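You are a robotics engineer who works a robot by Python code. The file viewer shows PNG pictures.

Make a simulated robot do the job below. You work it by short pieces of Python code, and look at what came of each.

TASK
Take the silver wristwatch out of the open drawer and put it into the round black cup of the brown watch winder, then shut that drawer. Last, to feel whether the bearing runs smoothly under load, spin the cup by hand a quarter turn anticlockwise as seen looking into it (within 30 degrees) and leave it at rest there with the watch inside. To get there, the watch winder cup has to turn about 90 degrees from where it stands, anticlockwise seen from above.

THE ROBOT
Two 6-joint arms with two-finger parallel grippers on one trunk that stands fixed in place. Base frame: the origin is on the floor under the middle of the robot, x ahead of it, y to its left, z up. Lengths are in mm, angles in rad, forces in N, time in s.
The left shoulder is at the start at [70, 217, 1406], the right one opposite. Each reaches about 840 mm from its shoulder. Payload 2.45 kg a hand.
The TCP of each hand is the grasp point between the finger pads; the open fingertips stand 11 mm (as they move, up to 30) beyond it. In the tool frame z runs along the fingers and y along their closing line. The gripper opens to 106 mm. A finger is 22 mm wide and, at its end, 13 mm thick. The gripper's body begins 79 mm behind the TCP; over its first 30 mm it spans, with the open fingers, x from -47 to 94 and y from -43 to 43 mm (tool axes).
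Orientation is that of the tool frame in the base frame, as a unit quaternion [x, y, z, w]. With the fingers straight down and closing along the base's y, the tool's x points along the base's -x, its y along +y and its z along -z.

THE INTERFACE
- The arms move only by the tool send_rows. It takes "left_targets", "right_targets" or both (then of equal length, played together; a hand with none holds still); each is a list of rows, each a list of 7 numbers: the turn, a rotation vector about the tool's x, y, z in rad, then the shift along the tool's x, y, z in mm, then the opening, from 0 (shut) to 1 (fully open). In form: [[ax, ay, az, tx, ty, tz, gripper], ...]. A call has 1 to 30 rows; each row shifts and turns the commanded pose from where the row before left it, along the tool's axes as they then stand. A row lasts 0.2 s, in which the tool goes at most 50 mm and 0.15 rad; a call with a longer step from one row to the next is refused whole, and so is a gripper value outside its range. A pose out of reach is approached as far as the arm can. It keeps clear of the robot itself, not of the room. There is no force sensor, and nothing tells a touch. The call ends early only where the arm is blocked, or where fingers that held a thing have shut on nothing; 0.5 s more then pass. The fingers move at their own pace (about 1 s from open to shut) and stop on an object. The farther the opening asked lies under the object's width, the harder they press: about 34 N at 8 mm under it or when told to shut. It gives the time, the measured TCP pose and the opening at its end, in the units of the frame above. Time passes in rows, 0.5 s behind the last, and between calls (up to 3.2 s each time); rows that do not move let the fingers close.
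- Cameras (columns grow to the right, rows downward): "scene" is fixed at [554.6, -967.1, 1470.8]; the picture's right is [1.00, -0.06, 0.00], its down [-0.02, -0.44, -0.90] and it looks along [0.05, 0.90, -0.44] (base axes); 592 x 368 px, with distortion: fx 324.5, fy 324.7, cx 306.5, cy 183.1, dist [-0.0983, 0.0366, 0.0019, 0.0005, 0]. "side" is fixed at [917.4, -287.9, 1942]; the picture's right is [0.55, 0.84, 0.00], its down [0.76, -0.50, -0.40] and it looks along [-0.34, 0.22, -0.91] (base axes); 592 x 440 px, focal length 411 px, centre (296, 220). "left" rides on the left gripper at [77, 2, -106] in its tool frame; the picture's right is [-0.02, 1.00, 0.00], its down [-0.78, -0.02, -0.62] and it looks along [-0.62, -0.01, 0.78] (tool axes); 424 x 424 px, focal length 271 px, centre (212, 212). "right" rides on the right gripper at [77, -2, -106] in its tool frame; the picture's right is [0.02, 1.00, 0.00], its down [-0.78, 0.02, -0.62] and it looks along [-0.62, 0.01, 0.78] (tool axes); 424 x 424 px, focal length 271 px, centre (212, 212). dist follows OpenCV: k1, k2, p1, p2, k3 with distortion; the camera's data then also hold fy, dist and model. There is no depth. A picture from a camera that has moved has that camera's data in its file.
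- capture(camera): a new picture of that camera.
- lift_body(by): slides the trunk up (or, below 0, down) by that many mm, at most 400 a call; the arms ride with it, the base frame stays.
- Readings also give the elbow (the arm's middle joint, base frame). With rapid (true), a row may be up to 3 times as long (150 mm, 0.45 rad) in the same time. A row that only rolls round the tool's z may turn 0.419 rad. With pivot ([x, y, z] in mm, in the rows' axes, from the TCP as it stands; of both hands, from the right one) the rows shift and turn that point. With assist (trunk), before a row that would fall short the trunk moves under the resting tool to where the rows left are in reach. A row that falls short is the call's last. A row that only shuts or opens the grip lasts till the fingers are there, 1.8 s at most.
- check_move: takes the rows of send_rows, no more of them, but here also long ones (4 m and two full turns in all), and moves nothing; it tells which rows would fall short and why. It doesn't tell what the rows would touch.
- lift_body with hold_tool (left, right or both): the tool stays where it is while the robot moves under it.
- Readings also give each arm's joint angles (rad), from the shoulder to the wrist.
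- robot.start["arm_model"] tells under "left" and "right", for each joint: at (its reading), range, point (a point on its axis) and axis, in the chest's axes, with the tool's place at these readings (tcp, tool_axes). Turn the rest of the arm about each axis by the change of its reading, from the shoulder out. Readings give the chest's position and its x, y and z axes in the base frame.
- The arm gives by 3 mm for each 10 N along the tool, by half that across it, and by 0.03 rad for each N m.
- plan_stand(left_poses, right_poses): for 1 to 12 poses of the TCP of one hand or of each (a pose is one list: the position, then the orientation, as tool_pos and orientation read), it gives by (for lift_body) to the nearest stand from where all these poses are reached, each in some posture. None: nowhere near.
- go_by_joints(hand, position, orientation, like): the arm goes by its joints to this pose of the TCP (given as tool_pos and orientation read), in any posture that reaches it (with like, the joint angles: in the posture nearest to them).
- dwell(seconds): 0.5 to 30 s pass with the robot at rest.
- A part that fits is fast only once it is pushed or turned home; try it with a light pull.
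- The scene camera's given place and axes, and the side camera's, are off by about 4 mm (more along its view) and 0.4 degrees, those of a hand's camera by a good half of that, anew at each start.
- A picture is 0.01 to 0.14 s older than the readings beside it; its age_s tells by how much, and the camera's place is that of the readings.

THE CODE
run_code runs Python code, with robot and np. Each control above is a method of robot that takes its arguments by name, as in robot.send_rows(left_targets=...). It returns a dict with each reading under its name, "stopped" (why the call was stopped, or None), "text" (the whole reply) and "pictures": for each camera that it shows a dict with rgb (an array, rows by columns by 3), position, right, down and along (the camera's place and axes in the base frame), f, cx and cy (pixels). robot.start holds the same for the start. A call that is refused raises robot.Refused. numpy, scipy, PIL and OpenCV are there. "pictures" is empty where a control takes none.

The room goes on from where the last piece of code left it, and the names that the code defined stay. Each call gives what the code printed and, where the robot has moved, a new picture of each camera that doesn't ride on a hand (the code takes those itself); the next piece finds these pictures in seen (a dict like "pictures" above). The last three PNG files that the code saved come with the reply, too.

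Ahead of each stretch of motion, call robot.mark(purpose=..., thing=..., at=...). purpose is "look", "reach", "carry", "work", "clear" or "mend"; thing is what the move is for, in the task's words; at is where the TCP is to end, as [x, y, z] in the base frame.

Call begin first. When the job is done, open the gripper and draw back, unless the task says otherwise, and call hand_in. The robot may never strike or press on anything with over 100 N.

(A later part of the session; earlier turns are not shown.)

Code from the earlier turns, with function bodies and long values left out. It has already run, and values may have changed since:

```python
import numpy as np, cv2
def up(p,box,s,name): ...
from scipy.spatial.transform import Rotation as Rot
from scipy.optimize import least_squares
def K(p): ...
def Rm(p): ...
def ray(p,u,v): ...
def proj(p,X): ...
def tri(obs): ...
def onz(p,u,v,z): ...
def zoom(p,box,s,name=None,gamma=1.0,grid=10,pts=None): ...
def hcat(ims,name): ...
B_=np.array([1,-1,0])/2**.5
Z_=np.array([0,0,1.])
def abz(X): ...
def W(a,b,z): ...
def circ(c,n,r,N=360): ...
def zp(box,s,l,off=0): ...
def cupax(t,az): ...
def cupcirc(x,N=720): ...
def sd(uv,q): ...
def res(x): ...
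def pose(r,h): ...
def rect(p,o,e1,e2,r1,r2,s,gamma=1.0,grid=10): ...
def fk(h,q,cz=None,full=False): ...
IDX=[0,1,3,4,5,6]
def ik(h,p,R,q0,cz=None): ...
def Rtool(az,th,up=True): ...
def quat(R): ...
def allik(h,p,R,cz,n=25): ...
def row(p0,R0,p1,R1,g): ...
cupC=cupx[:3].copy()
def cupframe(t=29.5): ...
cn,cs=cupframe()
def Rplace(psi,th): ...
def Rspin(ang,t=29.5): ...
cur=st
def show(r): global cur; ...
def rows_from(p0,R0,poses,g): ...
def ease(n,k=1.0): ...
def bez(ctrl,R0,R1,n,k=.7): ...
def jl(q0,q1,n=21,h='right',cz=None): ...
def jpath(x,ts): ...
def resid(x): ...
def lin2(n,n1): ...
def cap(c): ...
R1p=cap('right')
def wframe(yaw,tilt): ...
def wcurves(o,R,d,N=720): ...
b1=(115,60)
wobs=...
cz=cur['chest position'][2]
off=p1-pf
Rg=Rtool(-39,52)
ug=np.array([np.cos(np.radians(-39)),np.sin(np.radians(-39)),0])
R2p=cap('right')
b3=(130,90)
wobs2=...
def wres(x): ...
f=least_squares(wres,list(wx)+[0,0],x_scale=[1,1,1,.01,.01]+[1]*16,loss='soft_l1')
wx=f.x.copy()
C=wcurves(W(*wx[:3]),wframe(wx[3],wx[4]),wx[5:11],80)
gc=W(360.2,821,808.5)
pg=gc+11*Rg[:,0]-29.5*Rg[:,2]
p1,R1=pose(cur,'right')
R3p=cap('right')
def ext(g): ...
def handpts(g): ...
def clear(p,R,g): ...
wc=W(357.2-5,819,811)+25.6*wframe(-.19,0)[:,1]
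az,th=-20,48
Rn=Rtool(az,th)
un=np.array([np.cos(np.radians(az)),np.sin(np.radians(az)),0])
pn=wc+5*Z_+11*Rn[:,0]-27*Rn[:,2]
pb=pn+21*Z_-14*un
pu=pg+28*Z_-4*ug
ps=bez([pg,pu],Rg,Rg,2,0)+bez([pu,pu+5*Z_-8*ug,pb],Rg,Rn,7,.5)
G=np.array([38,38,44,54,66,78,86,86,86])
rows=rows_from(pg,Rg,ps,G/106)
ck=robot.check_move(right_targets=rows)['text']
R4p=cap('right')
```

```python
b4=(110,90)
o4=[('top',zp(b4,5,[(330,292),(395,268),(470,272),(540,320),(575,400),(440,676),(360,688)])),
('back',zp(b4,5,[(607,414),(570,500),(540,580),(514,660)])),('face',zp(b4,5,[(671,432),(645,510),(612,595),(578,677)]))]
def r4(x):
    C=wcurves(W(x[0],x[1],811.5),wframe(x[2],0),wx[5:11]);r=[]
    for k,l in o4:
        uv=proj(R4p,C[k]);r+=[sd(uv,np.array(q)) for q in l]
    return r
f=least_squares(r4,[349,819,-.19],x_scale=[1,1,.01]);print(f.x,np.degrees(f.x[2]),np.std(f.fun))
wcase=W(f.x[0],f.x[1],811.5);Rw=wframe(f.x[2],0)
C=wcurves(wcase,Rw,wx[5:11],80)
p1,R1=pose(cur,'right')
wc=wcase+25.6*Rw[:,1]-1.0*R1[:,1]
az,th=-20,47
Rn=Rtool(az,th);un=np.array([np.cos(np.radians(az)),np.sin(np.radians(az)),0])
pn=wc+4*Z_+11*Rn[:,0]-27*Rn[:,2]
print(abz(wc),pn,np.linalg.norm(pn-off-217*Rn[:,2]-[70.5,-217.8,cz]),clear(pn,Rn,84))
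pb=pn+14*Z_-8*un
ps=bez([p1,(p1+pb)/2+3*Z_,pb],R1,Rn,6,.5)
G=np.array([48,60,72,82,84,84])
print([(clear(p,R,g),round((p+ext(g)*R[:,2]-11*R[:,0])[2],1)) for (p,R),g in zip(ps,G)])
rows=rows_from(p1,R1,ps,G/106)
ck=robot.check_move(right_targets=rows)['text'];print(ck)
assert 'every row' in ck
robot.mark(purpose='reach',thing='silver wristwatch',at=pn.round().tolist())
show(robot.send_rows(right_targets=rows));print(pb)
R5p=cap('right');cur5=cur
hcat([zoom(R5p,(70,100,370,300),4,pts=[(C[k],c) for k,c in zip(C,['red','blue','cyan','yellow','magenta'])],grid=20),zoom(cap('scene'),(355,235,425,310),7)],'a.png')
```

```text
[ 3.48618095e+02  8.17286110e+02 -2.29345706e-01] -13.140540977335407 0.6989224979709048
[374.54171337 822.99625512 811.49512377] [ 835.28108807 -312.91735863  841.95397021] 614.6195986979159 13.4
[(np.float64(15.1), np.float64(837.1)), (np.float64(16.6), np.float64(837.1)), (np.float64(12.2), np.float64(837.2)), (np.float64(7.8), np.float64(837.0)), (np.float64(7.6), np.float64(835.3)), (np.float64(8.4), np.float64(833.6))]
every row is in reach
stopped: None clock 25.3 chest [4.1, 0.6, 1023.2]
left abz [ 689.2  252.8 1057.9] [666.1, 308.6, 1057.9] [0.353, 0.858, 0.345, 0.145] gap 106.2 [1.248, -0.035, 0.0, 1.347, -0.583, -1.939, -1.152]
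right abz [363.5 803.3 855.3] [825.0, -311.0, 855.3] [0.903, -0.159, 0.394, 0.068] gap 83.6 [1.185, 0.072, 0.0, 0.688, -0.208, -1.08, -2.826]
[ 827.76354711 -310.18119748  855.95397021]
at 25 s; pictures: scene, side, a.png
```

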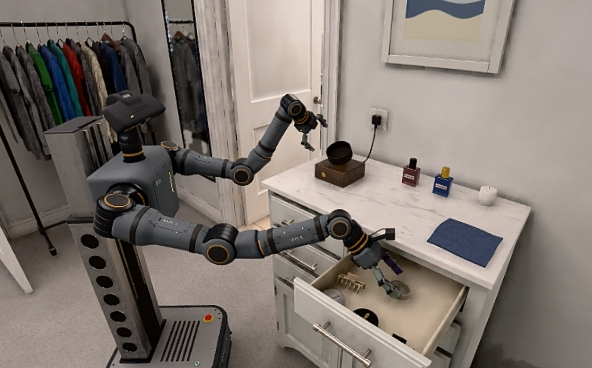

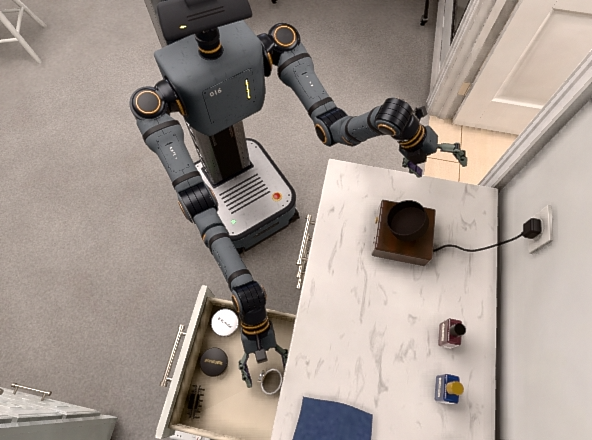

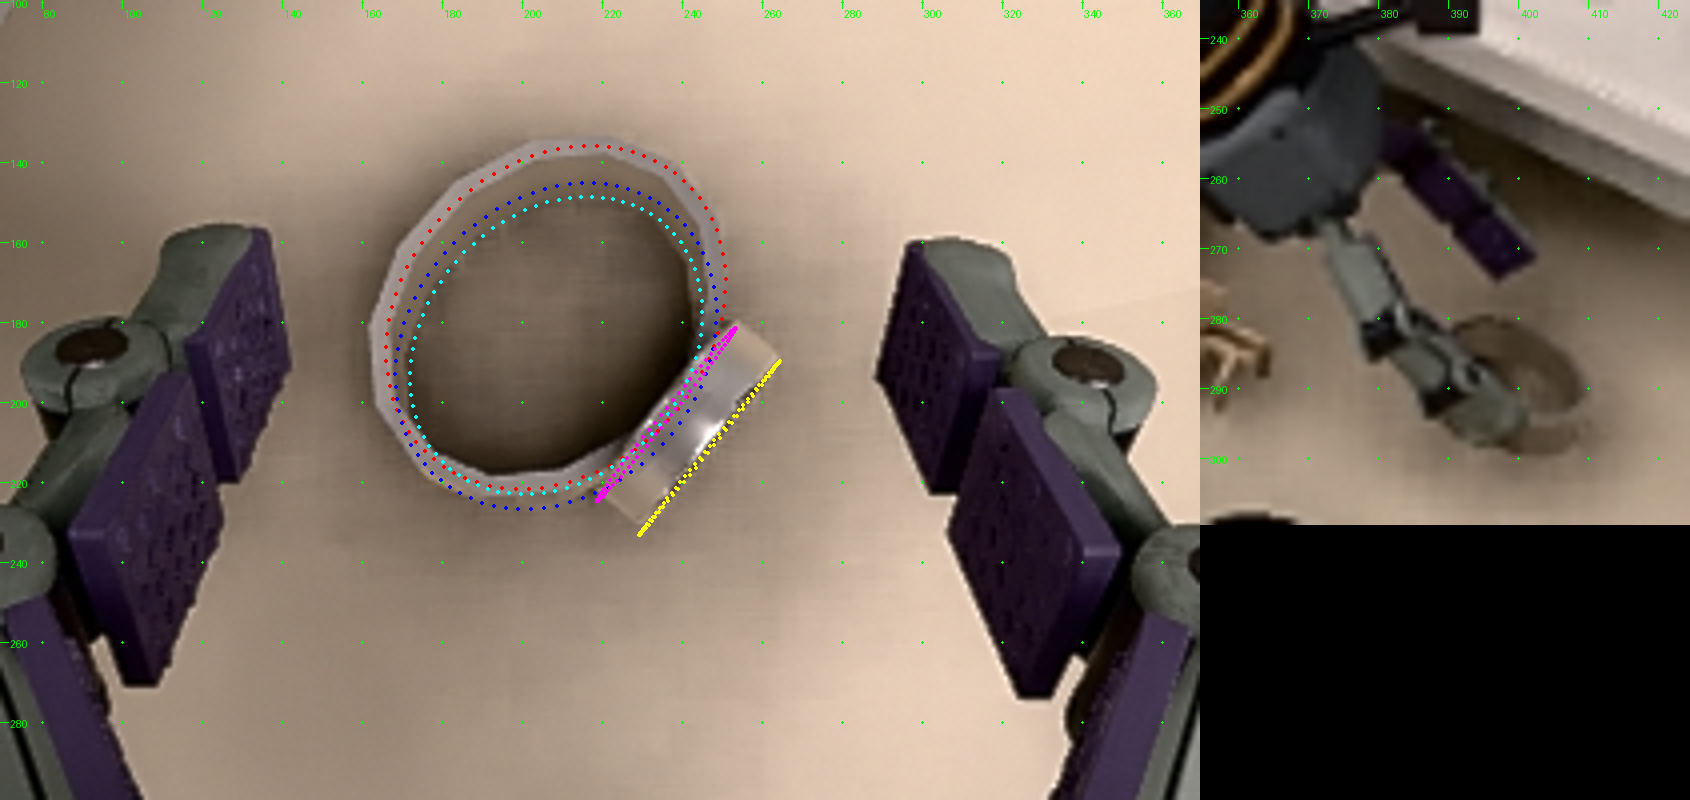

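```python
p1,R1=pose(cur,'right')
ringc=onz(R5p,206.5,177,820.5);casec=onz(R5p,241,205.5,811.5)
e2=ringc-casec;e2[2]=0;print(abz(ringc),abz(casec),np.linalg.norm(e2));e2/=np.linalg.norm(e2)
wc=ringc-1.5*e2-1.0*R1[:,1];wc[2]=811.5
pn=wc+4*Z_+11*Rn[:,0]-27*Rn[:,2];print(abz(wc),pn,clear(pn,Rn,84))
# half of the last tracking error is taken as lasting
pc=(p1+pb)/2
rows=rows_from(pc,Rn,bez([pc,pn],Rn,Rn,3,.6),84/106)+[[0,0,0,0,0,0,50/106]]
ck=robot.check_move(right_targets=rows)['text'];print(ck)
assert 'every row' in ck
robot.mark(purpose='reach',thing='silver wristwatch',at=pn.round().tolist())
show(robot.send_rows(right_targets=rows))
R6p=cap('right');cur6=cur
hcat([zoom(R6p,(70,100,370,300),4,grid=20),zoom(cap('scene'),(355,235,425,310),7)],'a.png')
```

```text
[376.61214369 823.30453979 820.5       ] [349.39303911 818.38501506 811.5       ] 27.660104439486883
[376.04170267 822.61372303 811.5       ] [ 836.07124964 -311.58621498  841.95884644] 11.9
every row is in reach
stopped: None clock 27.3 chest [3.9, 0.6, 1023.2]
left abz [ 689.1  252.7 1057.9] [666.0, 308.6, 1057.9] [0.353, 0.858, 0.345, 0.145] gap 106.2 [1.248, -0.033, 0.0, 1.349, -0.583, -1.939, -1.152]
right abz [370.9 811.5 843. ] [836.1, -311.6, 843.0] [0.903, -0.159, 0.392, 0.069] gap 64.8 [1.26, 0.072, 0.0, 0.506, -0.225, -0.981, -2.805]
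at 27 s; pictures: scene, side, a.png
```

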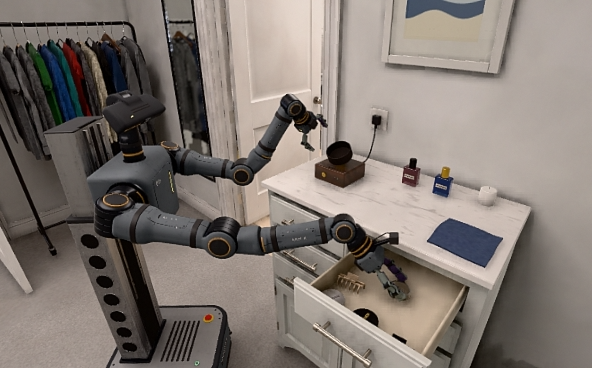

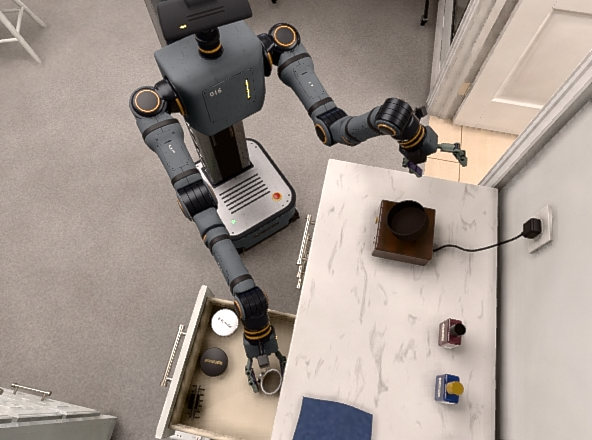

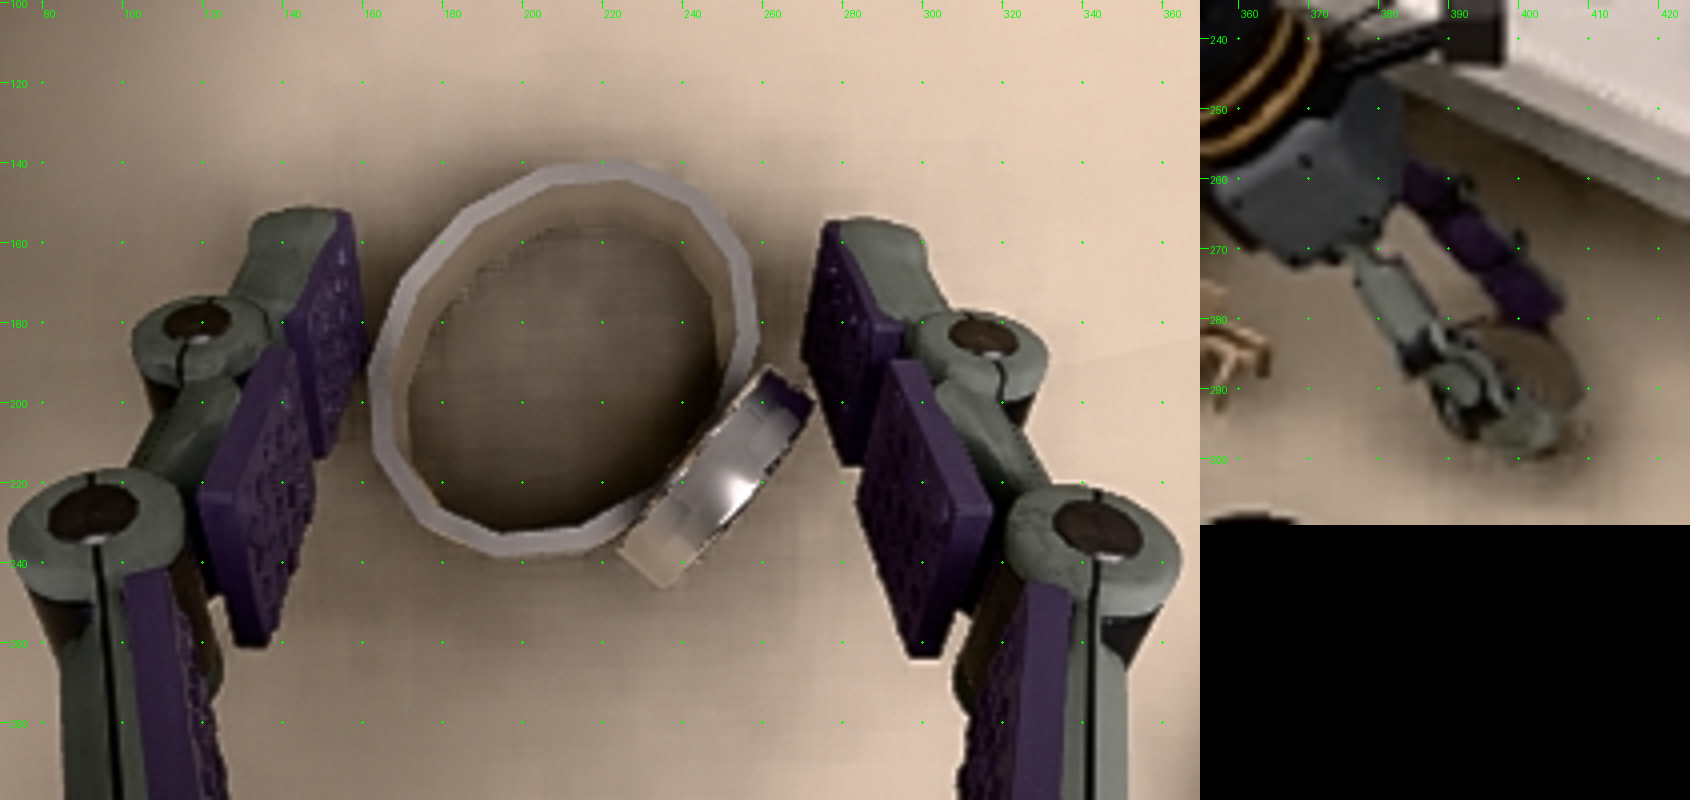

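```python
p1,R1=pose(cur,'right')
pl=pn+W(-48,-18,72)
ps=bez([pn,pn+W(-4,-2,14),pn+W(-40,-12,26),pl],Rn,Rn,7,.6)
print([clear(p,R,65) for p,R in ps])
GH=50/106
rows=rows_from(pn,Rn,ps,GH)
ck=robot.check_move(right_targets=rows)['text'];print(ck)
assert 'every row' in ck
robot.mark(purpose='carry',thing='silver wristwatch',at=(cupC+27*cn).round().tolist())
show(robot.send_rows(right_targets=rows))
R7p=cap('right');cur7=cur
zoom(R7p,(70,100,370,300),4,'a.png',grid=20)
for up_ in (230,260,290):
  for psi in [10,18,26]:
    R,u=Rplace(psi,38);p=cupC+1*cn+11*R[:,0]-26.2*R[:,2]
    qa,ea=ik('right',p-off,R,[.82,-.36,0,1,-2.4,.8,-1],cz+up_);qb,eb=ik('right',p-off+45*cn,R,qa,cz+up_)
    print(up_,psi,qa.round(2),round(ea,1),qb.round(2),round(eb,1))
  for az,th in [(5,58),(15,60)]:
    R=Rtool(az,th)
    print('  push',az,th,[(q.round(2),round(e,1)) for q,e in [ik('right',W(a,690,850)-29*R[:,2],R,[.3,.3,0,1.2,-2.2,.5,-.7],cz+up_) for a in (120,416)]])
```

```text
[np.float64(20.1), np.float64(20.5), np.float64(26.1), np.float64(33.4), np.float64(37.6), np.float64(37.4), np.float64(39.5)]
every row is in reach
stopped: None clock 30.0 chest [4.1, 0.4, 1023.2]
left abz [ 689.1  253.  1057.8] [666.2, 308.4, 1057.8] [0.353, 0.858, 0.345, 0.145] gap 106.2 [1.248, -0.035, 0.0, 1.349, -0.583, -1.939, -1.152]
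right abz [322.4 794.1 913. ] [789.5, -333.5, 913.0] [0.904, -0.158, 0.392, 0.068] gap 58.4 [1.115, 0.129, 0.0, 1.011, -0.131, -1.332, -2.909]
230 10 [ 0.8  -0.4   0.    1.05 -2.6   0.96 -0.94] 11.6 [ 0.76 -0.4   0.    1.17 -2.58  0.96 -0.93] 34.7
230 18 [ 0.84 -0.39  0.    0.98 -2.53  0.96 -1.08] 17.7 [ 0.78 -0.4   0.    1.14 -2.55  0.96 -1.06] 40.9
230 26 [ 0.95 -0.35  0.    0.8  -2.4   0.96 -1.27] 26.3 [ 0.84 -0.37  0.    1.04 -2.46  0.96 -1.2 ] 50.8
  push 5 58 [(array([-0.25,  0.82,  0.  ,  1.72, -2.39,  0.41,  0.05]), np.float64(0.0)), (array([ 0.56,  0.02,  0.  ,  0.98, -2.86,  0.53, -0.28]), np.float64(11.1))]
  push 15 60 [(array([-0.23,  0.87,  0.  ,  1.61, -1.71,  0.38, -0.65]), np.float64(0.0)), (array([ 0.57,  0.06,  0.  ,  0.95, -2.58,  0.55, -0.6 ]), np.float64(0.0))]
260 10 [ 0.77 -0.4   0.    1.05 -2.62  0.96 -0.96] 3.1 [ 0.72 -0.4   0.    1.17 -2.59  0.96 -0.96] 25.7
260 18 [ 0.82 -0.37  0.    0.95 -2.51  0.96 -1.13] 8.9 [ 0.74 -0.4   0.    1.13 -2.55  0.96 -1.08] 32.8
260 26 [ 0.92 -0.34  0.    0.78 -2.39  0.96 -1.31] 17.6 [ 0.81 -0.36  0.    1.02 -2.44  0.96 -1.25] 43.1
  push 5 58 [(array([-0.22,  0.72,  0.  ,  1.63, -2.32,  0.39, -0.13]), np.float64(0.0)), (array([ 0.59,  0.01,  0.  ,  0.85, -2.86,  0.43, -0.3 ]), np.float64(7.5))]
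  push 15 60 [(array([-0.19,  0.77,  0.  ,  1.51, -1.65,  0.4 , -0.83]), np.float64(0.0)), (array([ 0.6 ,  0.06,  0.  ,  0.8 , -2.47,  0.46, -0.73]), np.float64(0.0))]
290 10 [ 0.73 -0.4   0.    1.01 -2.6   0.9  -1.01] 0.0 [ 0.68 -0.4   0.    1.17 -2.6   0.96 -0.98] 15.9
290 18 [ 0.8  -0.36  0.    0.92 -2.49  0.96 -1.17] 0.0 [ 0.72 -0.39  0.    1.1  -2.53  0.96 -1.12] 24.3
290 26 [ 0.9  -0.32  0.    0.75 -2.37  0.96 -1.36] 8.1 [ 0.79 -0.35  0.    0.98 -2.42  0.96 -1.29] 34.7
  push 5 58 [(array([-0.18,  0.64,  0.  ,  1.53, -2.22,  0.36, -0.32]), np.float64(0.0)), (array([ 0.63, -0.  ,  0.  ,  0.67, -2.86,  0.31, -0.31]), np.float64(2.9))]
  push 15 60 [(array([-0.15,  0.69,  0.  ,  1.41, -1.56,  0.42, -1.01]), np.float64(0.0)), (array([ 0.67,  0.05,  0.  ,  0.59, -2.24,  0.35, -0.99]), np.float64(0.0))]
at 30 s; pictures: scene, side, a.png
```

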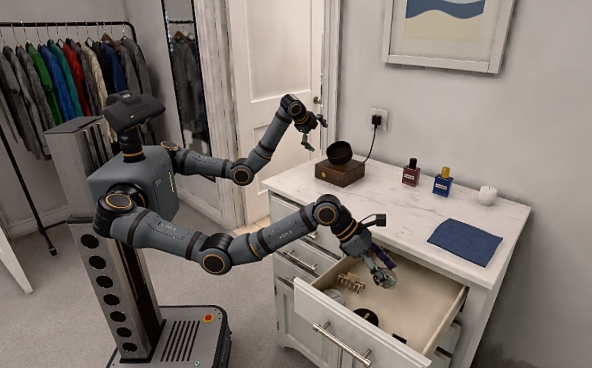

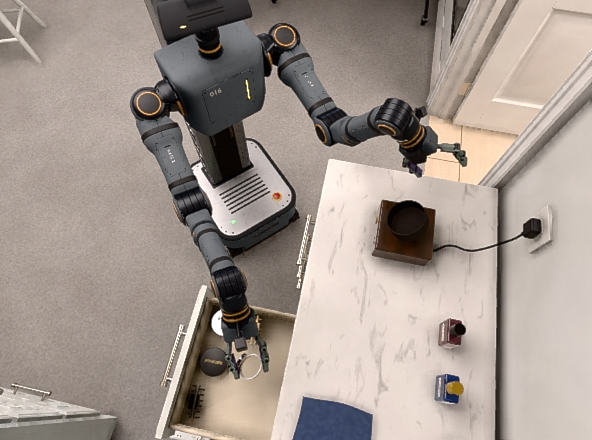

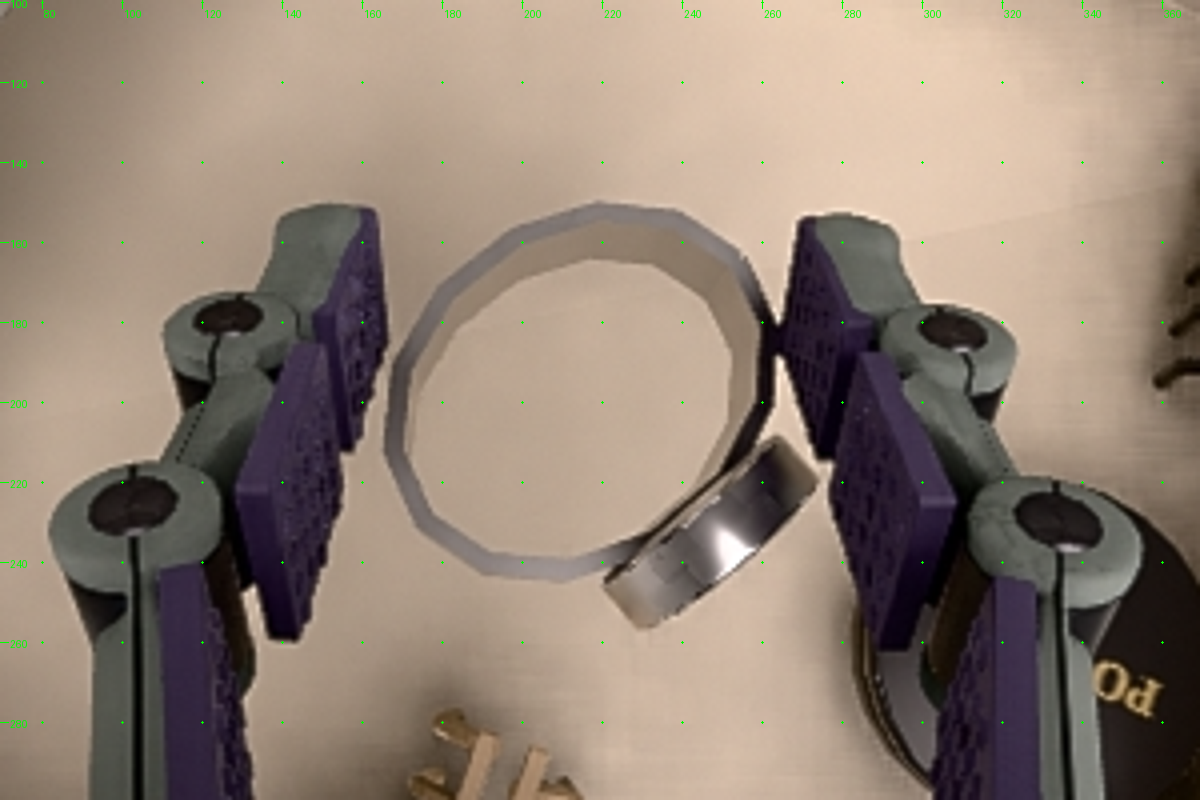

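```python
r=robot.capture(camera='right');R8p=r['pictures']['right'];print(r['text'])
print(np.abs(R8p['rgb'].astype(int)-R7p['rgb']).mean())
hcat([zoom(R6p,(140,130,290,270),5.5),zoom(R8p,(140,130,290,270),5.5)],'a.png')
S8=cap('scene');D8=cap('side')
hcat([zoom(S8,(355,250,410,300),15),zoom(D8,(220,335,280,390),14)],'b.png')
```

```text
taken
4.4259022338910645
at 30 s; pictures: a.png, b.png
```

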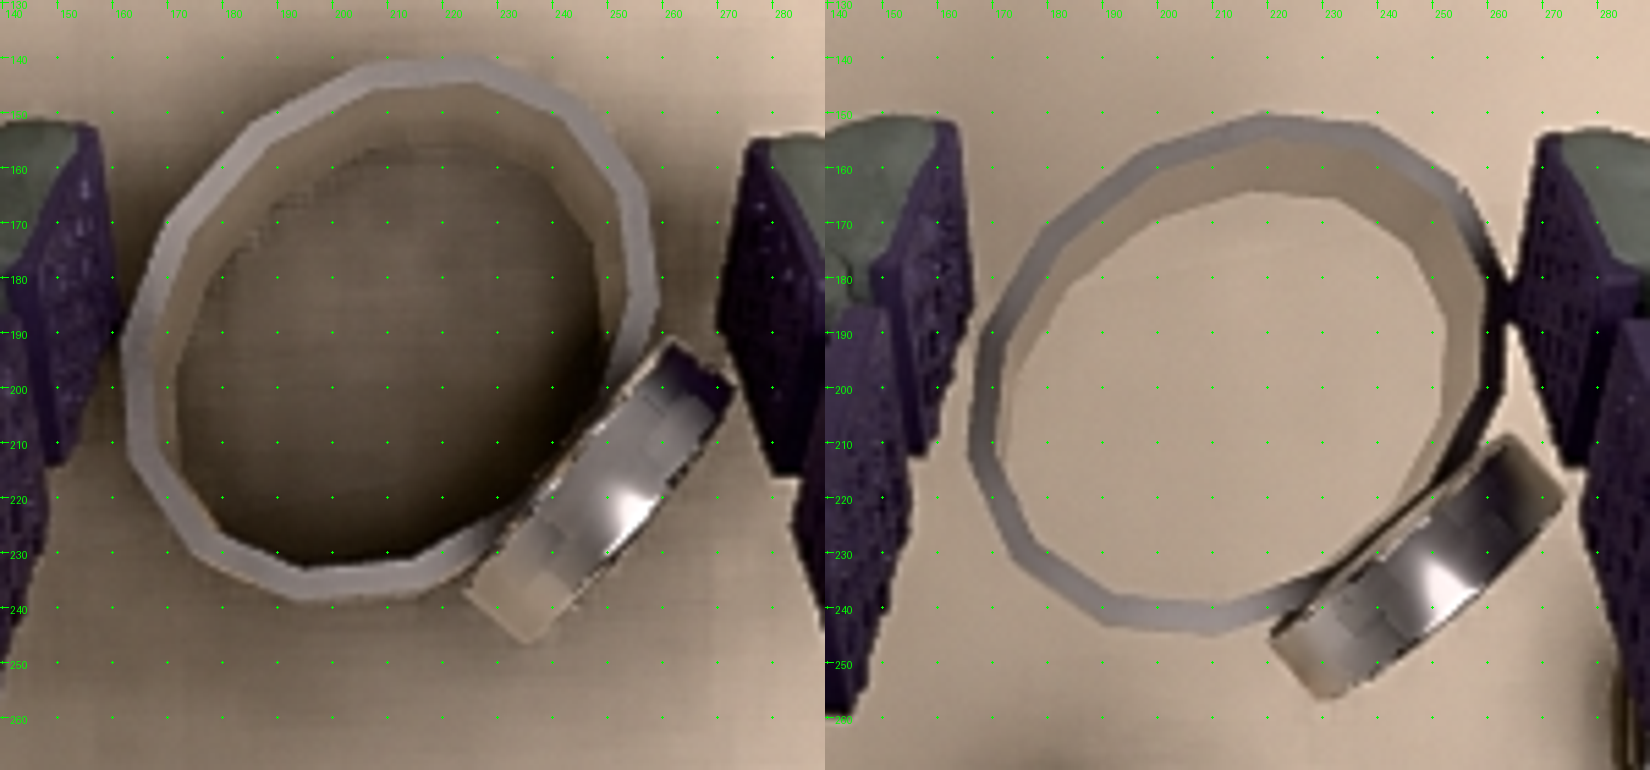

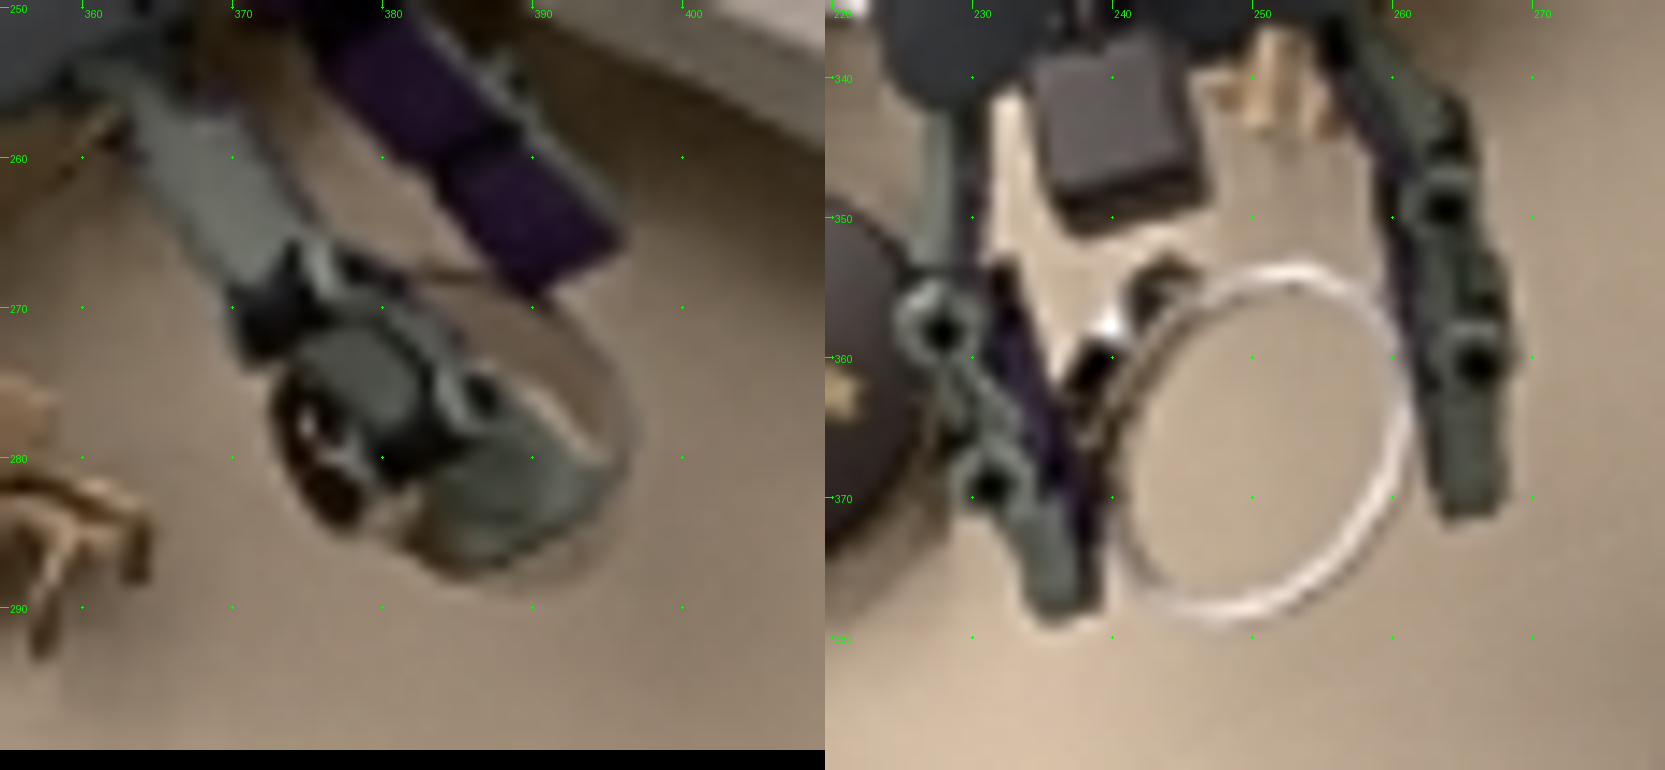

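```python
b5=(140,130)
V6=zp(b5,5.5,[(358,63),(482,56),(581,97),(643,181),(660,300),(420,594),(291,599),(188,556),(127,460),(121,338),(166,216),(249,121)])
V8=zp(b5,5.5,[(1267,111),(1381,127),(1464,186),(1505,279),(1503,395),(1214,636),(1102,627),(1016,563),(968,460),(983,333),(1047,224),(1146,146)],825)
ks=[0,1,2,3,4,7,8,9,10,11,12,13]
def vres(x,V,p,cur_,ra,rb):
    p1,R1=pose(cur_,'right');u=R1[:,2].copy();u[2]=0;u/=np.linalg.norm(u);F=np.array([np.cross(u,Z_),u,Z_]).T
    t=x[6]-np.array(ks)*2*np.pi/14
    X=np.c_[ra*np.cos(t),rb*np.sin(t),0*t]@Rot.from_euler('zxy',x[3:6]).as_matrix().T+x[:3]
    return (proj(p,p1+X@F.T)-np.array(V)).ravel()
for V,p,c_ in((V6,R6p,cur6),(V8,R8p,cur7)):
    f=least_squares(vres,[0,10,-22,.8,0,0,.9],args=(V,p,c_,31,25.3));g=c_['right_finger_gap']
    print(f.x[:3].round(1),np.degrees(f.x[3:]).round(1),np.std(f.fun).round(2),'corner u,w',round(ext(g)*.731-11*.682,1),round(-ext(g)*.682-11*.731,1))
show(robot.dwell(seconds=1.5))
R9p=cap('right')
def reg(a,b,box):
    A=cv2.GaussianBlur(cv2.cvtColor(a['rgb'],cv2.COLOR_RGB2GRAY).astype(np.float32),(0,0),.8)[box[1]:box[3],box[0]:box[2]]
    B=cv2.GaussianBlur(cv2.cvtColor(b['rgb'],cv2.COLOR_RGB2GRAY).astype(np.float32),(0,0),.8)[box[1]:box[3],box[0]:box[2]]
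    cc,M=cv2.findTransformECC(A,B,np.eye(2,3,dtype=np.float32),cv2.MOTION_AFFINE,(3,200,1e-6));return cc,M.round(4)
print(reg(R8p,R9p,(170,145,262,260)),reg(R7p,R9p,(170,145,262,260)))
```

```text
[ -0.7  11.6 -19. ] [53.5 -2.7 -1.1 49.1] 0.36 corner u,w 11.6 -25.9
[  2.3   7.7 -24. ] [45.1  0.5  1.5 46.6] 0.5 corner u,w 12.5 -26.7
stopped: None clock 31.5 chest [4.1, 0.4, 1023.2]
left abz [ 689.1  253.  1057.8] [666.2, 308.4, 1057.8] [0.354, 0.857, 0.345, 0.145] gap 106.2 [1.248, -0.035, 0.0, 1.349, -0.583, -1.939, -1.152]
right abz [322.2 794.4 913.1] [789.6, -333.9, 913.1] [0.904, -0.158, 0.392, 0.068] gap 58.4 [1.117, 0.129, 0.0, 1.009, -0.129, -1.33, -2.909]
(0.999209139330958, array([[ 9.9930e-01, -7.0000e-04,  7.2500e-02],
       [ 2.0000e-04,  1.0006e+00, -2.6600e-02]], dtype=float32)) (0.9992362527073487, array([[ 9.9940e-01, -8.0000e-04,  8.0400e-02],
       [ 2.0000e-04,  1.0006e+00, -3.2500e-02]], dtype=float32))
at 31 s; pictures: scene, side
```

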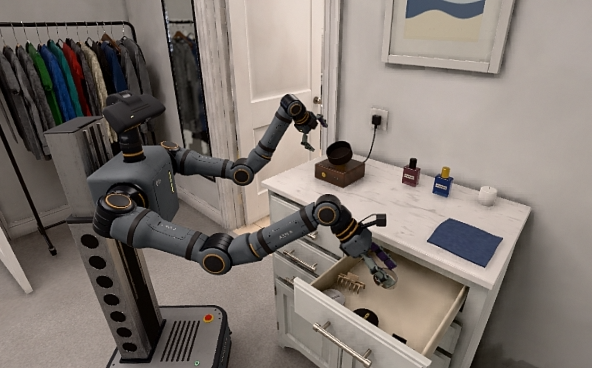

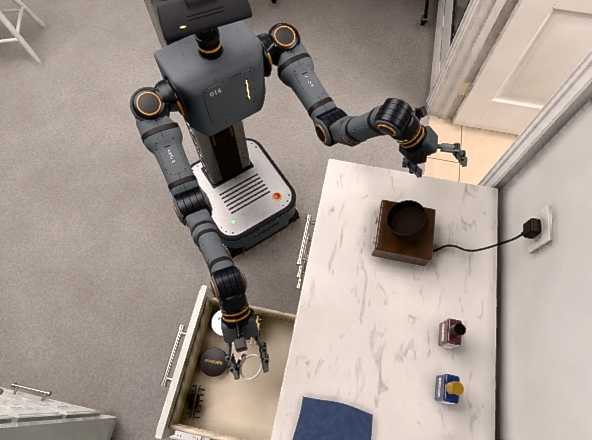

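```python
for up_ in (250,270,290):
  for psi in [6,10,15]:
    R,u=Rplace(psi,47);p=cupC+1*cn+5*u+11*R[:,0]-27.4*R[:,2]
    qa,ea=ik('right',p-off,R,[.82,-.36,0,1,-2.4,.8,-1],cz+up_);qb,eb=ik('right',p-off+48*cn,R,qa,cz+up_)
    print(up_,psi,qa.round(2),round(ea,1),qb.round(2),round(eb,1))
```

```text
250 6 [ 0.69 -0.4   0.    1.09 -2.46  0.84 -1.04] 5.0 [ 0.66 -0.4   0.    1.27 -2.51  0.96 -0.95] 9.7
250 10 [ 0.71 -0.39  0.    1.08 -2.43  0.87 -1.1 ] 0.0 [ 0.67 -0.4   0.    1.26 -2.49  0.96 -1.01] 8.0
250 15 [ 0.76 -0.36  0.    1.01 -2.36  0.91 -1.2 ] 0.0 [ 0.69 -0.38  0.    1.21 -2.42  0.96 -1.11] 14.9
270 6 [ 0.67 -0.4   0.    1.07 -2.44  0.8  -1.08] 2.2 [ 0.63 -0.4   0.    1.26 -2.51  0.95 -0.98] 6.9
270 10 [ 0.7  -0.38  0.    1.04 -2.39  0.84 -1.15] 0.0 [ 0.64 -0.4   0.    1.25 -2.49  0.96 -1.03] 2.2
270 15 [ 0.74 -0.35  0.    0.97 -2.32  0.88 -1.25] 0.0 [ 0.67 -0.37  0.    1.19 -2.4   0.96 -1.14] 9.8
290 6 [ 0.65 -0.4   0.    1.03 -2.41  0.76 -1.13] 0.0 [ 0.61 -0.4   0.    1.24 -2.49  0.91 -1.02] 4.5
290 10 [ 0.69 -0.37  0.    0.99 -2.35  0.8  -1.21] 0.0 [ 0.62 -0.39  0.    1.22 -2.46  0.94 -1.07] 0.0
290 15 [ 0.74 -0.34  0.    0.92 -2.27  0.85 -1.31] 0.0 [ 0.66 -0.36  0.    1.16 -2.38  0.96 -1.17] 4.6
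at 31 s; pictures: none, as the robot has not moved
```

```python
robot.mark(purpose='carry',thing='silver wristwatch',at=(cupC+27*cn).round().tolist())
show(robot.lift_body(by=315,hold_tool='left'))
R10=cap('right');zoom(R10,(70,100,370,300),3,'a.png',grid=20)
cz=cur['chest position'][2];p0,R0=pose(cur,'right');q0=np.array(cur['right_joint angles']);off=p0-fk('right',q0,cz)[0];print(off)
Rp,up_u=Rplace(11,48);ppl=cupC+1*cn+5*up_u+11*Rp[:,0]-27.4*Rp[:,2]
ppp=ppl+55*cn
q1,e=ik('right',ppp-off,Rp,[.62,-.39,0,1.2,-2.4,.9,-1.1],cz);print(q1.round(2),e)
for t in np.linspace(0,1,11):
    q=q0+(q1-q0)*t;p,R=fk('right',q,cz);print(q.round(2),abz(p).round(),R[:,2].round(2),R[:,0].round(2))
ps=[fk('right',q0+(q1-q0)*t,cz) for t in ease(26,.6)];ps=[(p+off,R) for p,R in ps]
rows=rows_from(p0,R0,ps,GH)
print(round(max(np.linalg.norm(r[:3]) for r in rows),3),round(max(np.linalg.norm(r[3:6]) for r in rows)),robot.check_move(right_targets=rows)['text'])
```

```text
stopped: None clock 36.7 chest [6.5, 0.2, 1337.6]
left abz [ 689.1  251.9 1056.4] [665.4, 309.1, 1056.4] [0.354, 0.857, 0.345, 0.145] gap 106.2 [0.557, -0.037, 0.0, 1.473, -0.555, -1.447, -0.867]
right abz [ 321.7  794.1 1227.9] [789.0, -334.0, 1227.9] [0.904, -0.158, 0.392, 0.068] gap 58.4 [1.112, 0.129, 0.0, 1.018, -0.129, -1.335, -2.911]
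[ 4.0217289   0.56152205 -4.50706437]
[ 0.6  -0.37  0.    1.21 -2.39  0.92 -1.15] 2.953544533259221e-13
[ 1.11  0.13  0.    1.02 -0.13 -1.34 -2.91] [ 318.  792. 1232.] [ 0.69 -0.25 -0.68] [ 0.64 -0.23  0.73]
[ 1.06  0.08  0.    1.04 -0.36 -1.11 -2.73] [ 330.  811. 1250.] [ 0.78 -0.39 -0.49] [ 0.43 -0.23  0.87]
[ 1.01  0.03  0.    1.06 -0.58 -0.88 -2.56] [ 348.  814. 1275.] [ 0.85 -0.45 -0.26] [ 0.21 -0.16  0.96]
[ 0.96 -0.02  0.    1.07 -0.81 -0.66 -2.38] [ 374.  799. 1301.] [ 0.9  -0.43 -0.03] [ 0.   -0.07  1.  ]
[ 0.91 -0.07  0.    1.09 -1.03 -0.43 -2.21] [ 408.  766. 1322.] [ 0.93 -0.32  0.17] [-0.18 -0.    0.98]
[ 0.86 -0.12  0.    1.11 -1.26 -0.21 -2.03] [ 449.  718. 1331.] [ 0.94 -0.13  0.31] [-0.3   0.04  0.95]
[ 0.8  -0.17  0.    1.13 -1.49  0.02 -1.85] [ 491.  660. 1323.] [0.93 0.09 0.36] [-0.37  0.04  0.93]
[ 0.75 -0.22  0.    1.15 -1.71  0.25 -1.68] [ 529.  595. 1297.] [0.89 0.33 0.33] [-0.36  0.04  0.93]
[ 0.7  -0.27  0.    1.17 -1.94  0.47 -1.5 ] [ 558.  529. 1253.] [0.81 0.54 0.21] [-0.28  0.06  0.96]
[ 0.65 -0.32  0.    1.19 -2.17  0.7  -1.32] [ 572.  466. 1196.] [0.71 0.7  0.01] [-0.14  0.12  0.98]
[ 0.6  -0.37  0.    1.21 -2.39  0.92 -1.15] [ 569.  411. 1131.] [ 0.58  0.78 -0.22] [0.06 0.24 0.97]
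0.118 39 right hand would fall short: row 15, 16, 17, 24, 25, 26 (row 15: the arm can't take that pose from this posture; short by 9.0 mm and 0.035 rad; the last pose is in reach with the trunk moved by -300.0 mm; with assist the robot looks for a place from which the rows are in reach)
at 37 s; pictures: scene, side, a.png
```

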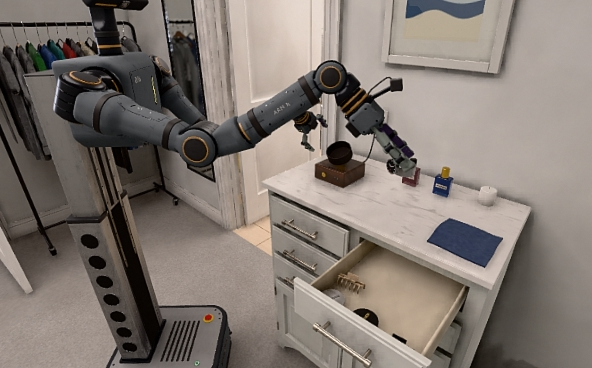

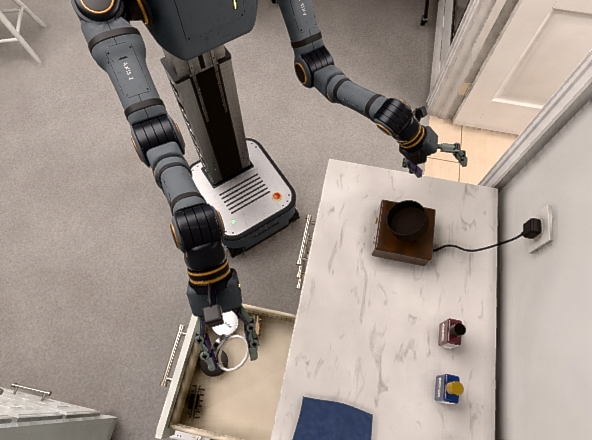

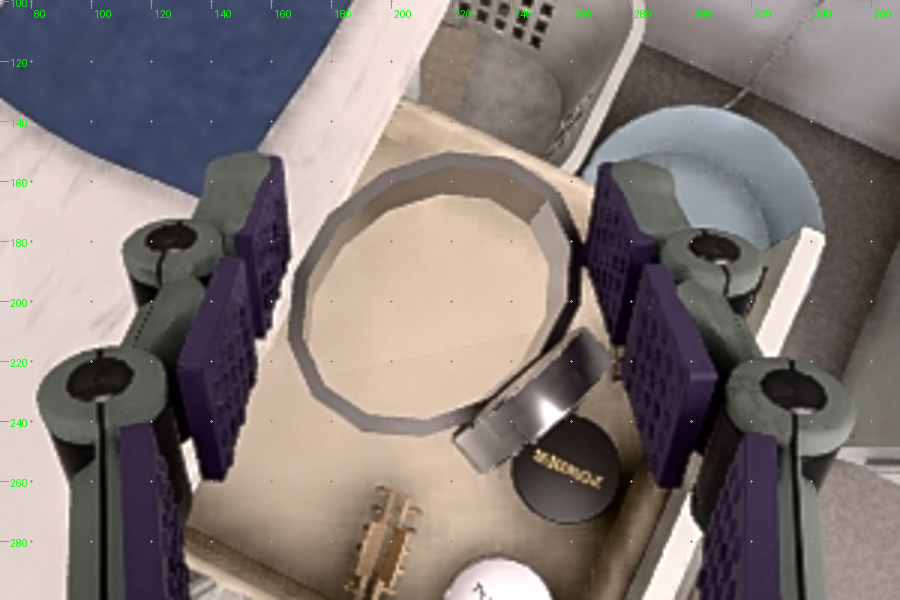

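```python
def place_pose(psi,th,h):
    R,u=Rplace(psi,th);return cupC+(1+h)*cn+5*u+11*R[:,0]-27.4*R[:,2],R
for psi in (11,18,25,32,40):
    for h in (55,0):
        p,R=place_pose(psi,48,h);q,e=ik('right',p-off,R,[.62,-.39,0,1.2,.7,-.9,2.],cz)
        print(psi,h,q.round(2),round(e,1),robot.check_move(right_targets=[row(p0,R0,p,R,GH)])['text'][35:260])
```

```text
11 55 [ 0.6  -0.37  0.    1.21  0.75 -0.92  1.99] 0.0 (row 1: joint 6 at its end (1 is at the shoulder); short by 372.0 mm and 1.169 rad; the last pose is in reach with the trunk moved by -300.0 mm; with assist the robot looks for a place from which the rows are in reach)
11 0 [ 0.69 -0.35  0.    0.91  0.91 -0.77  1.8 ] 0.0 (row 1: joint 6 at its end (1 is at the shoulder); short by 394.0 mm and 1.169 rad; the last pose is in reach with the trunk moved by -350.0 mm; with assist the robot looks for a place from which the rows are in reach)
18 55 [ 0.66 -0.33  0.    1.12  0.85 -0.99  1.87] 0.0 (row 1: joint 6 at its end (1 is at the shoulder); short by 390.0 mm and 1.292 rad; the last pose is in reach with the trunk moved by 100.0 mm; with assist the robot looks for a place from which the rows are in reach)
18 0 [ 0.77 -0.31  0.    0.8   1.01 -0.84  1.66] 0.0 (row 1: joint 6 at its end (1 is at the shoulder); short by 414.0 mm and 1.292 rad; the last pose is in reach with the trunk moved by 50.0 mm; with assist the robot looks for a place from which the rows are in reach)
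25 55 [ 0.74 -0.29  0.    1.02  0.93 -1.06  1.75] 0.0 (row 1: joint 6 at its end (1 is at the shoulder); short by 400.0 mm and 1.431 rad; another posture of the arm reaches the last pose; with assist the robot looks for a place from which the rows are in reach)
25 0 [ 0.87 -0.28  0.    0.64  1.1  -0.91  1.51] 0.0 (row 1: joint 6 at its end (1 is at the shoulder); short by 424.0 mm and 1.431 rad; another posture of the arm reaches the last pose; with assist the robot looks for a place from which the rows are in reach)
32 55 [ 0.83 -0.26  0.    0.89  1.   -1.12  1.63] 0.0 (row 1: joint 6 at its end (1 is at the shoulder); short by 405.0 mm and 1.571 rad; another posture of the arm reaches the last pose; with assist the robot looks for a place from which the rows are in reach)
32 0 [ 1.05 -0.25  0.    0.35  1.22 -0.95  1.3 ] 0.0 (row 1: joint 6 at its end (1 is at the shoulder); short by 429.0 mm and 1.553 rad; the last pose is in reach with the trunk moved by -50.0 mm; with assist the robot looks for a place from which the rows are in reach)
40 55 [ 0.96 -0.23  0.    0.7   1.07 -1.19  1.47] 0.0 (row 1: joint 6 at its end (1 is at the shoulder); short by 415.0 mm and 1.71 rad; another posture of the arm reaches the last pose; with assist the robot looks for a place from which the rows are in reach)
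40 0 [ 1.16 -0.24  0.    0.19  1.23 -1.    1.17] 11.2 (row 1: joint 6 at its end (1 is at the shoulder); short by 433.0 mm and 1.693 rad; the last pose is in reach with the trunk moved by -100.0 mm; with assist the robot looks for a place from which the rows are in reach)
at 37 s; pictures: scene, side
```

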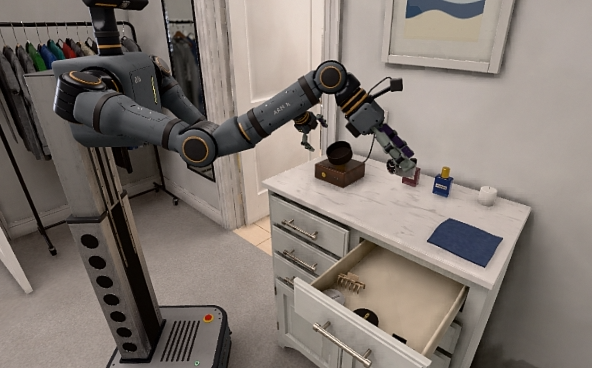

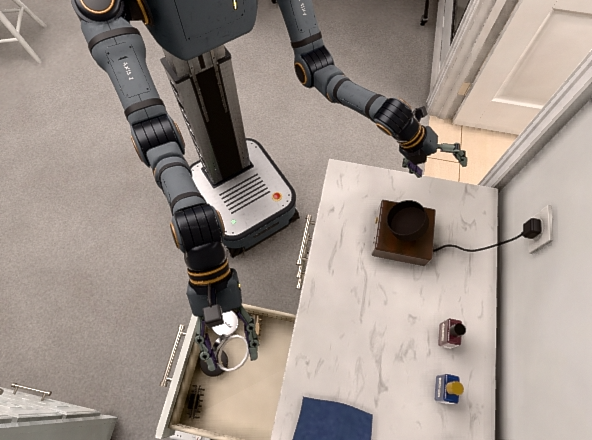

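```python
for psi in (18,21,24):
    for th,h,db in ((48,0,0),(48,30,0),(52,30,0),(52,50,10),(56,50,10),(56,50,20)):
        p,R=place_pose(psi,th,h);p=p+db*B_;q,e=ik('right',p-off,R,[.62,-.39,0,1.2,.7,-.9,2.],cz)
        print(psi,th,h,db,q.round(3),round(e,1),'another posture' in robot.check_move(right_targets=[row(p0,R0,p,R,GH)])['text'])
```

```text
18 48 0 0 [ 0.769 -0.314  0.     0.8    1.005 -0.841  1.663] 0.0 False
18 48 30 0 [ 0.701 -0.322  0.     0.994  0.905 -0.925  1.791] 0.0 False
18 52 30 0 [ 0.694 -0.306  0.     0.96   1.035 -0.899  1.688] 0.0 False
18 52 50 10 [ 0.686 -0.288  0.     1.034  1.009 -0.944  1.752] 0.0 True
18 56 50 10 [ 0.682 -0.274  0.     0.993  1.14  -0.921  1.646] 0.0 True
18 56 50 20 [ 0.711 -0.254  0.     0.952  1.171 -0.92   1.628] 0.0 True
21 48 0 0 [ 0.81  -0.3    0.     0.74   1.044 -0.87   1.602] 0.0 True
21 48 30 0 [ 0.735 -0.306  0.     0.948  0.941 -0.955  1.737] 0.0 False
21 52 30 0 [ 0.732 -0.29   0.     0.908  1.07  -0.933  1.635] 0.0 True
21 52 50 10 [ 0.722 -0.272  0.     0.985  1.045 -0.978  1.7  ] 0.0 True
21 56 50 10 [ 0.721 -0.257  0.     0.939  1.174 -0.959  1.596] 0.0 True
21 56 50 20 [ 0.751 -0.238  0.     0.894  1.205 -0.958  1.575] 0.0 True
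24 48 0 0 [ 0.857 -0.286  0.     0.67   1.082 -0.898  1.537] 0.0 True
24 48 30 0 [ 0.772 -0.291  0.     0.896  0.976 -0.985  1.682] 0.0 True
24 52 30 0 [ 0.772 -0.274  0.     0.85   1.103 -0.966  1.58 ] 0.0 True
24 52 50 10 [ 0.76  -0.256  0.     0.931  1.079 -1.011  1.646] 0.0 True
24 56 50 10 [ 0.764 -0.242  0.     0.878  1.205 -0.996  1.544] 0.0 True
24 56 50 20 [ 0.796 -0.223  0.     0.828  1.236 -0.996  1.52 ] 0.0 True
at 37 s; pictures: scene, side
```

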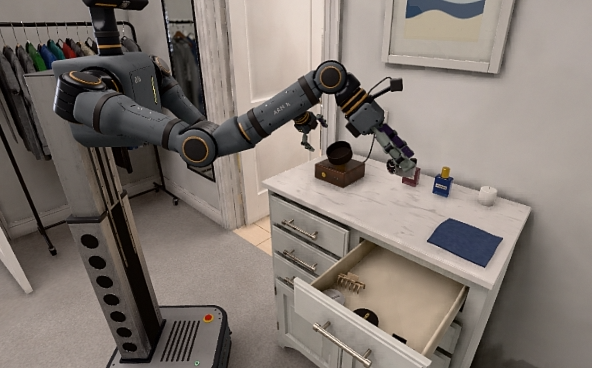

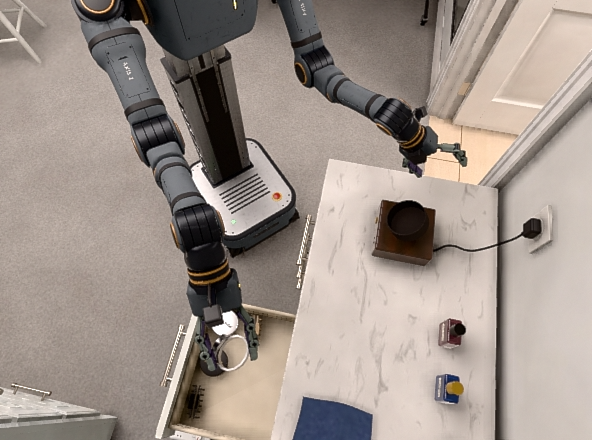

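```python
from scipy.interpolate import BSpline
ppp,Rpp=place_pose(15,54,50);ppp=ppp+14*B_
q1,e=ik('right',ppp-off,Rpp,[.62,-.3,0,1.2,-2.1,.9,-1.4],cz);print(q1.round(3),e)
nc=7;kn=np.r_[[0]*3,np.linspace(0,1,nc-2),[1]*3]
def spl(x):
    c=np.zeros((nc,7));c[0]=q0;c[-1]=q1;c[1:-1][:,IDX]=x.reshape(-1,6);return BSpline(kn,c,3)
def resid(x):
    qs=spl(x)(np.linspace(0,1,19));ps=[fk('right',q,cz) for q in qs];r=[]
    for (a,Ra),(b,Rb),u,v in zip(ps,ps[1:],qs,qs[1:]):
        m=(u+v)/2
        r+=list(b-a)+list(260*Rot.from_matrix(Ra.T@Rb).as_rotvec())+list(50*(v-u))+[600*np.exp(-(m[5]/.25)**2)*(v[4]-u[4]),1000*max(0,.65-v[3]),2000*max(0,-.285-v[1]),2000*max(0,v[5]-.89)]
    return r
x0=np.array([(q0+(q1-q0)*t)[IDX] for t in np.linspace(0,1,nc)[1:-1]]).ravel()
f=least_squares(resid,x0,max_nfev=25);sp=spl(f.x)
for q in sp(np.linspace(0,1,11)):
    p,R=fk('right',q,cz);print(q.round(2),abz(p).round(),R[:,2].round(2),R[:,0].round(2))
Roff=R0@fk('right',q0,cz)[1].T
def carry(n):
    ps=[]
    for t in ease(n,.6):
        p,R=fk('right',sp(min(t,1)),cz);ps.append((p+off,Roff@R))
    return ps
ps=carry(24);rows=rows_from(p0,R0,ps,GH)
ppl,Rp=place_pose(21,48,0)
dn=bez([ppp,ppl+30*cn,ppl],Rpp,Rp,6)
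print(round(max(np.linalg.norm(r[:3]) for r in rows),3),round(max(np.linalg.norm(r[3:6]) for r in rows)),robot.check_move(right_targets=rows_from(p0,R0,ps+dn,GH))['text'])
```

```text
[ 0.659 -0.29   0.     1.047 -2.093  0.895 -1.396] 6.406414137912412e-11
[ 1.11  0.13  0.    1.02 -0.13 -1.34 -2.91] [ 318.  792. 1232.] [ 0.69 -0.25 -0.68] [ 0.64 -0.23  0.73]
[ 0.95  0.02  0.    1.16 -0.26 -1.16 -2.85] [ 362.  760. 1210.] [ 0.79 -0.25 -0.55] [ 0.52 -0.18  0.83]
[ 0.84 -0.1   0.    1.17 -0.45 -0.92 -2.76] [ 409.  728. 1185.] [ 0.88 -0.25 -0.41] [ 0.39 -0.13  0.91]
[ 0.75 -0.2   0.    1.14 -0.68 -0.68 -2.62] [ 447.  694. 1165.] [ 0.94 -0.23 -0.26] [ 0.25 -0.07  0.96]
[ 0.68 -0.27  0.    1.1  -0.9  -0.45 -2.45] [ 477.  660. 1150.] [ 0.98 -0.16 -0.13] [ 0.12 -0.04  0.99]
[ 0.64 -0.29  0.    1.04 -1.04 -0.21 -2.33] [ 508.  625. 1132.] [ 1.   -0.01 -0.02] [ 0.02 -0.01  1.  ]
[ 0.64 -0.26  0.    0.93 -1.07  0.06 -2.29] [ 534.  592. 1113.] [0.98 0.2  0.05] [-0.06 -0.    1.  ]
[ 0.65 -0.23  0.    0.84 -1.12  0.32 -2.23] [ 547.  561. 1106.] [0.91 0.39 0.13] [-0.13 -0.02  0.99]
[ 0.66 -0.23  0.    0.85 -1.38  0.51 -2.01] [ 558.  520. 1109.] [0.81 0.58 0.13] [-0.15 -0.01  0.99]
[ 0.65 -0.26  0.    0.94 -1.79  0.66 -1.66] [ 569.  473. 1111.] [0.69 0.72 0.01] [-0.1   0.07  0.99]
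[ 0.66 -0.29  0.    1.05 -2.09  0.89 -1.4 ] [ 570.  426. 1124.] [ 0.54  0.83 -0.13] [-0.04  0.18  0.98]
0.122 27 right hand would fall short: row 12, 13, 16, 17, 18, 19, 20, 21, 22, 23, 24, 28 (row 12: the arm would meet the robot's body; short by 27.0 mm and 0.105 rad; another posture of the arm reaches the last pose; with assist the robot looks for a place from which the rows are in reach)
at 37 s; pictures: scene, side
```

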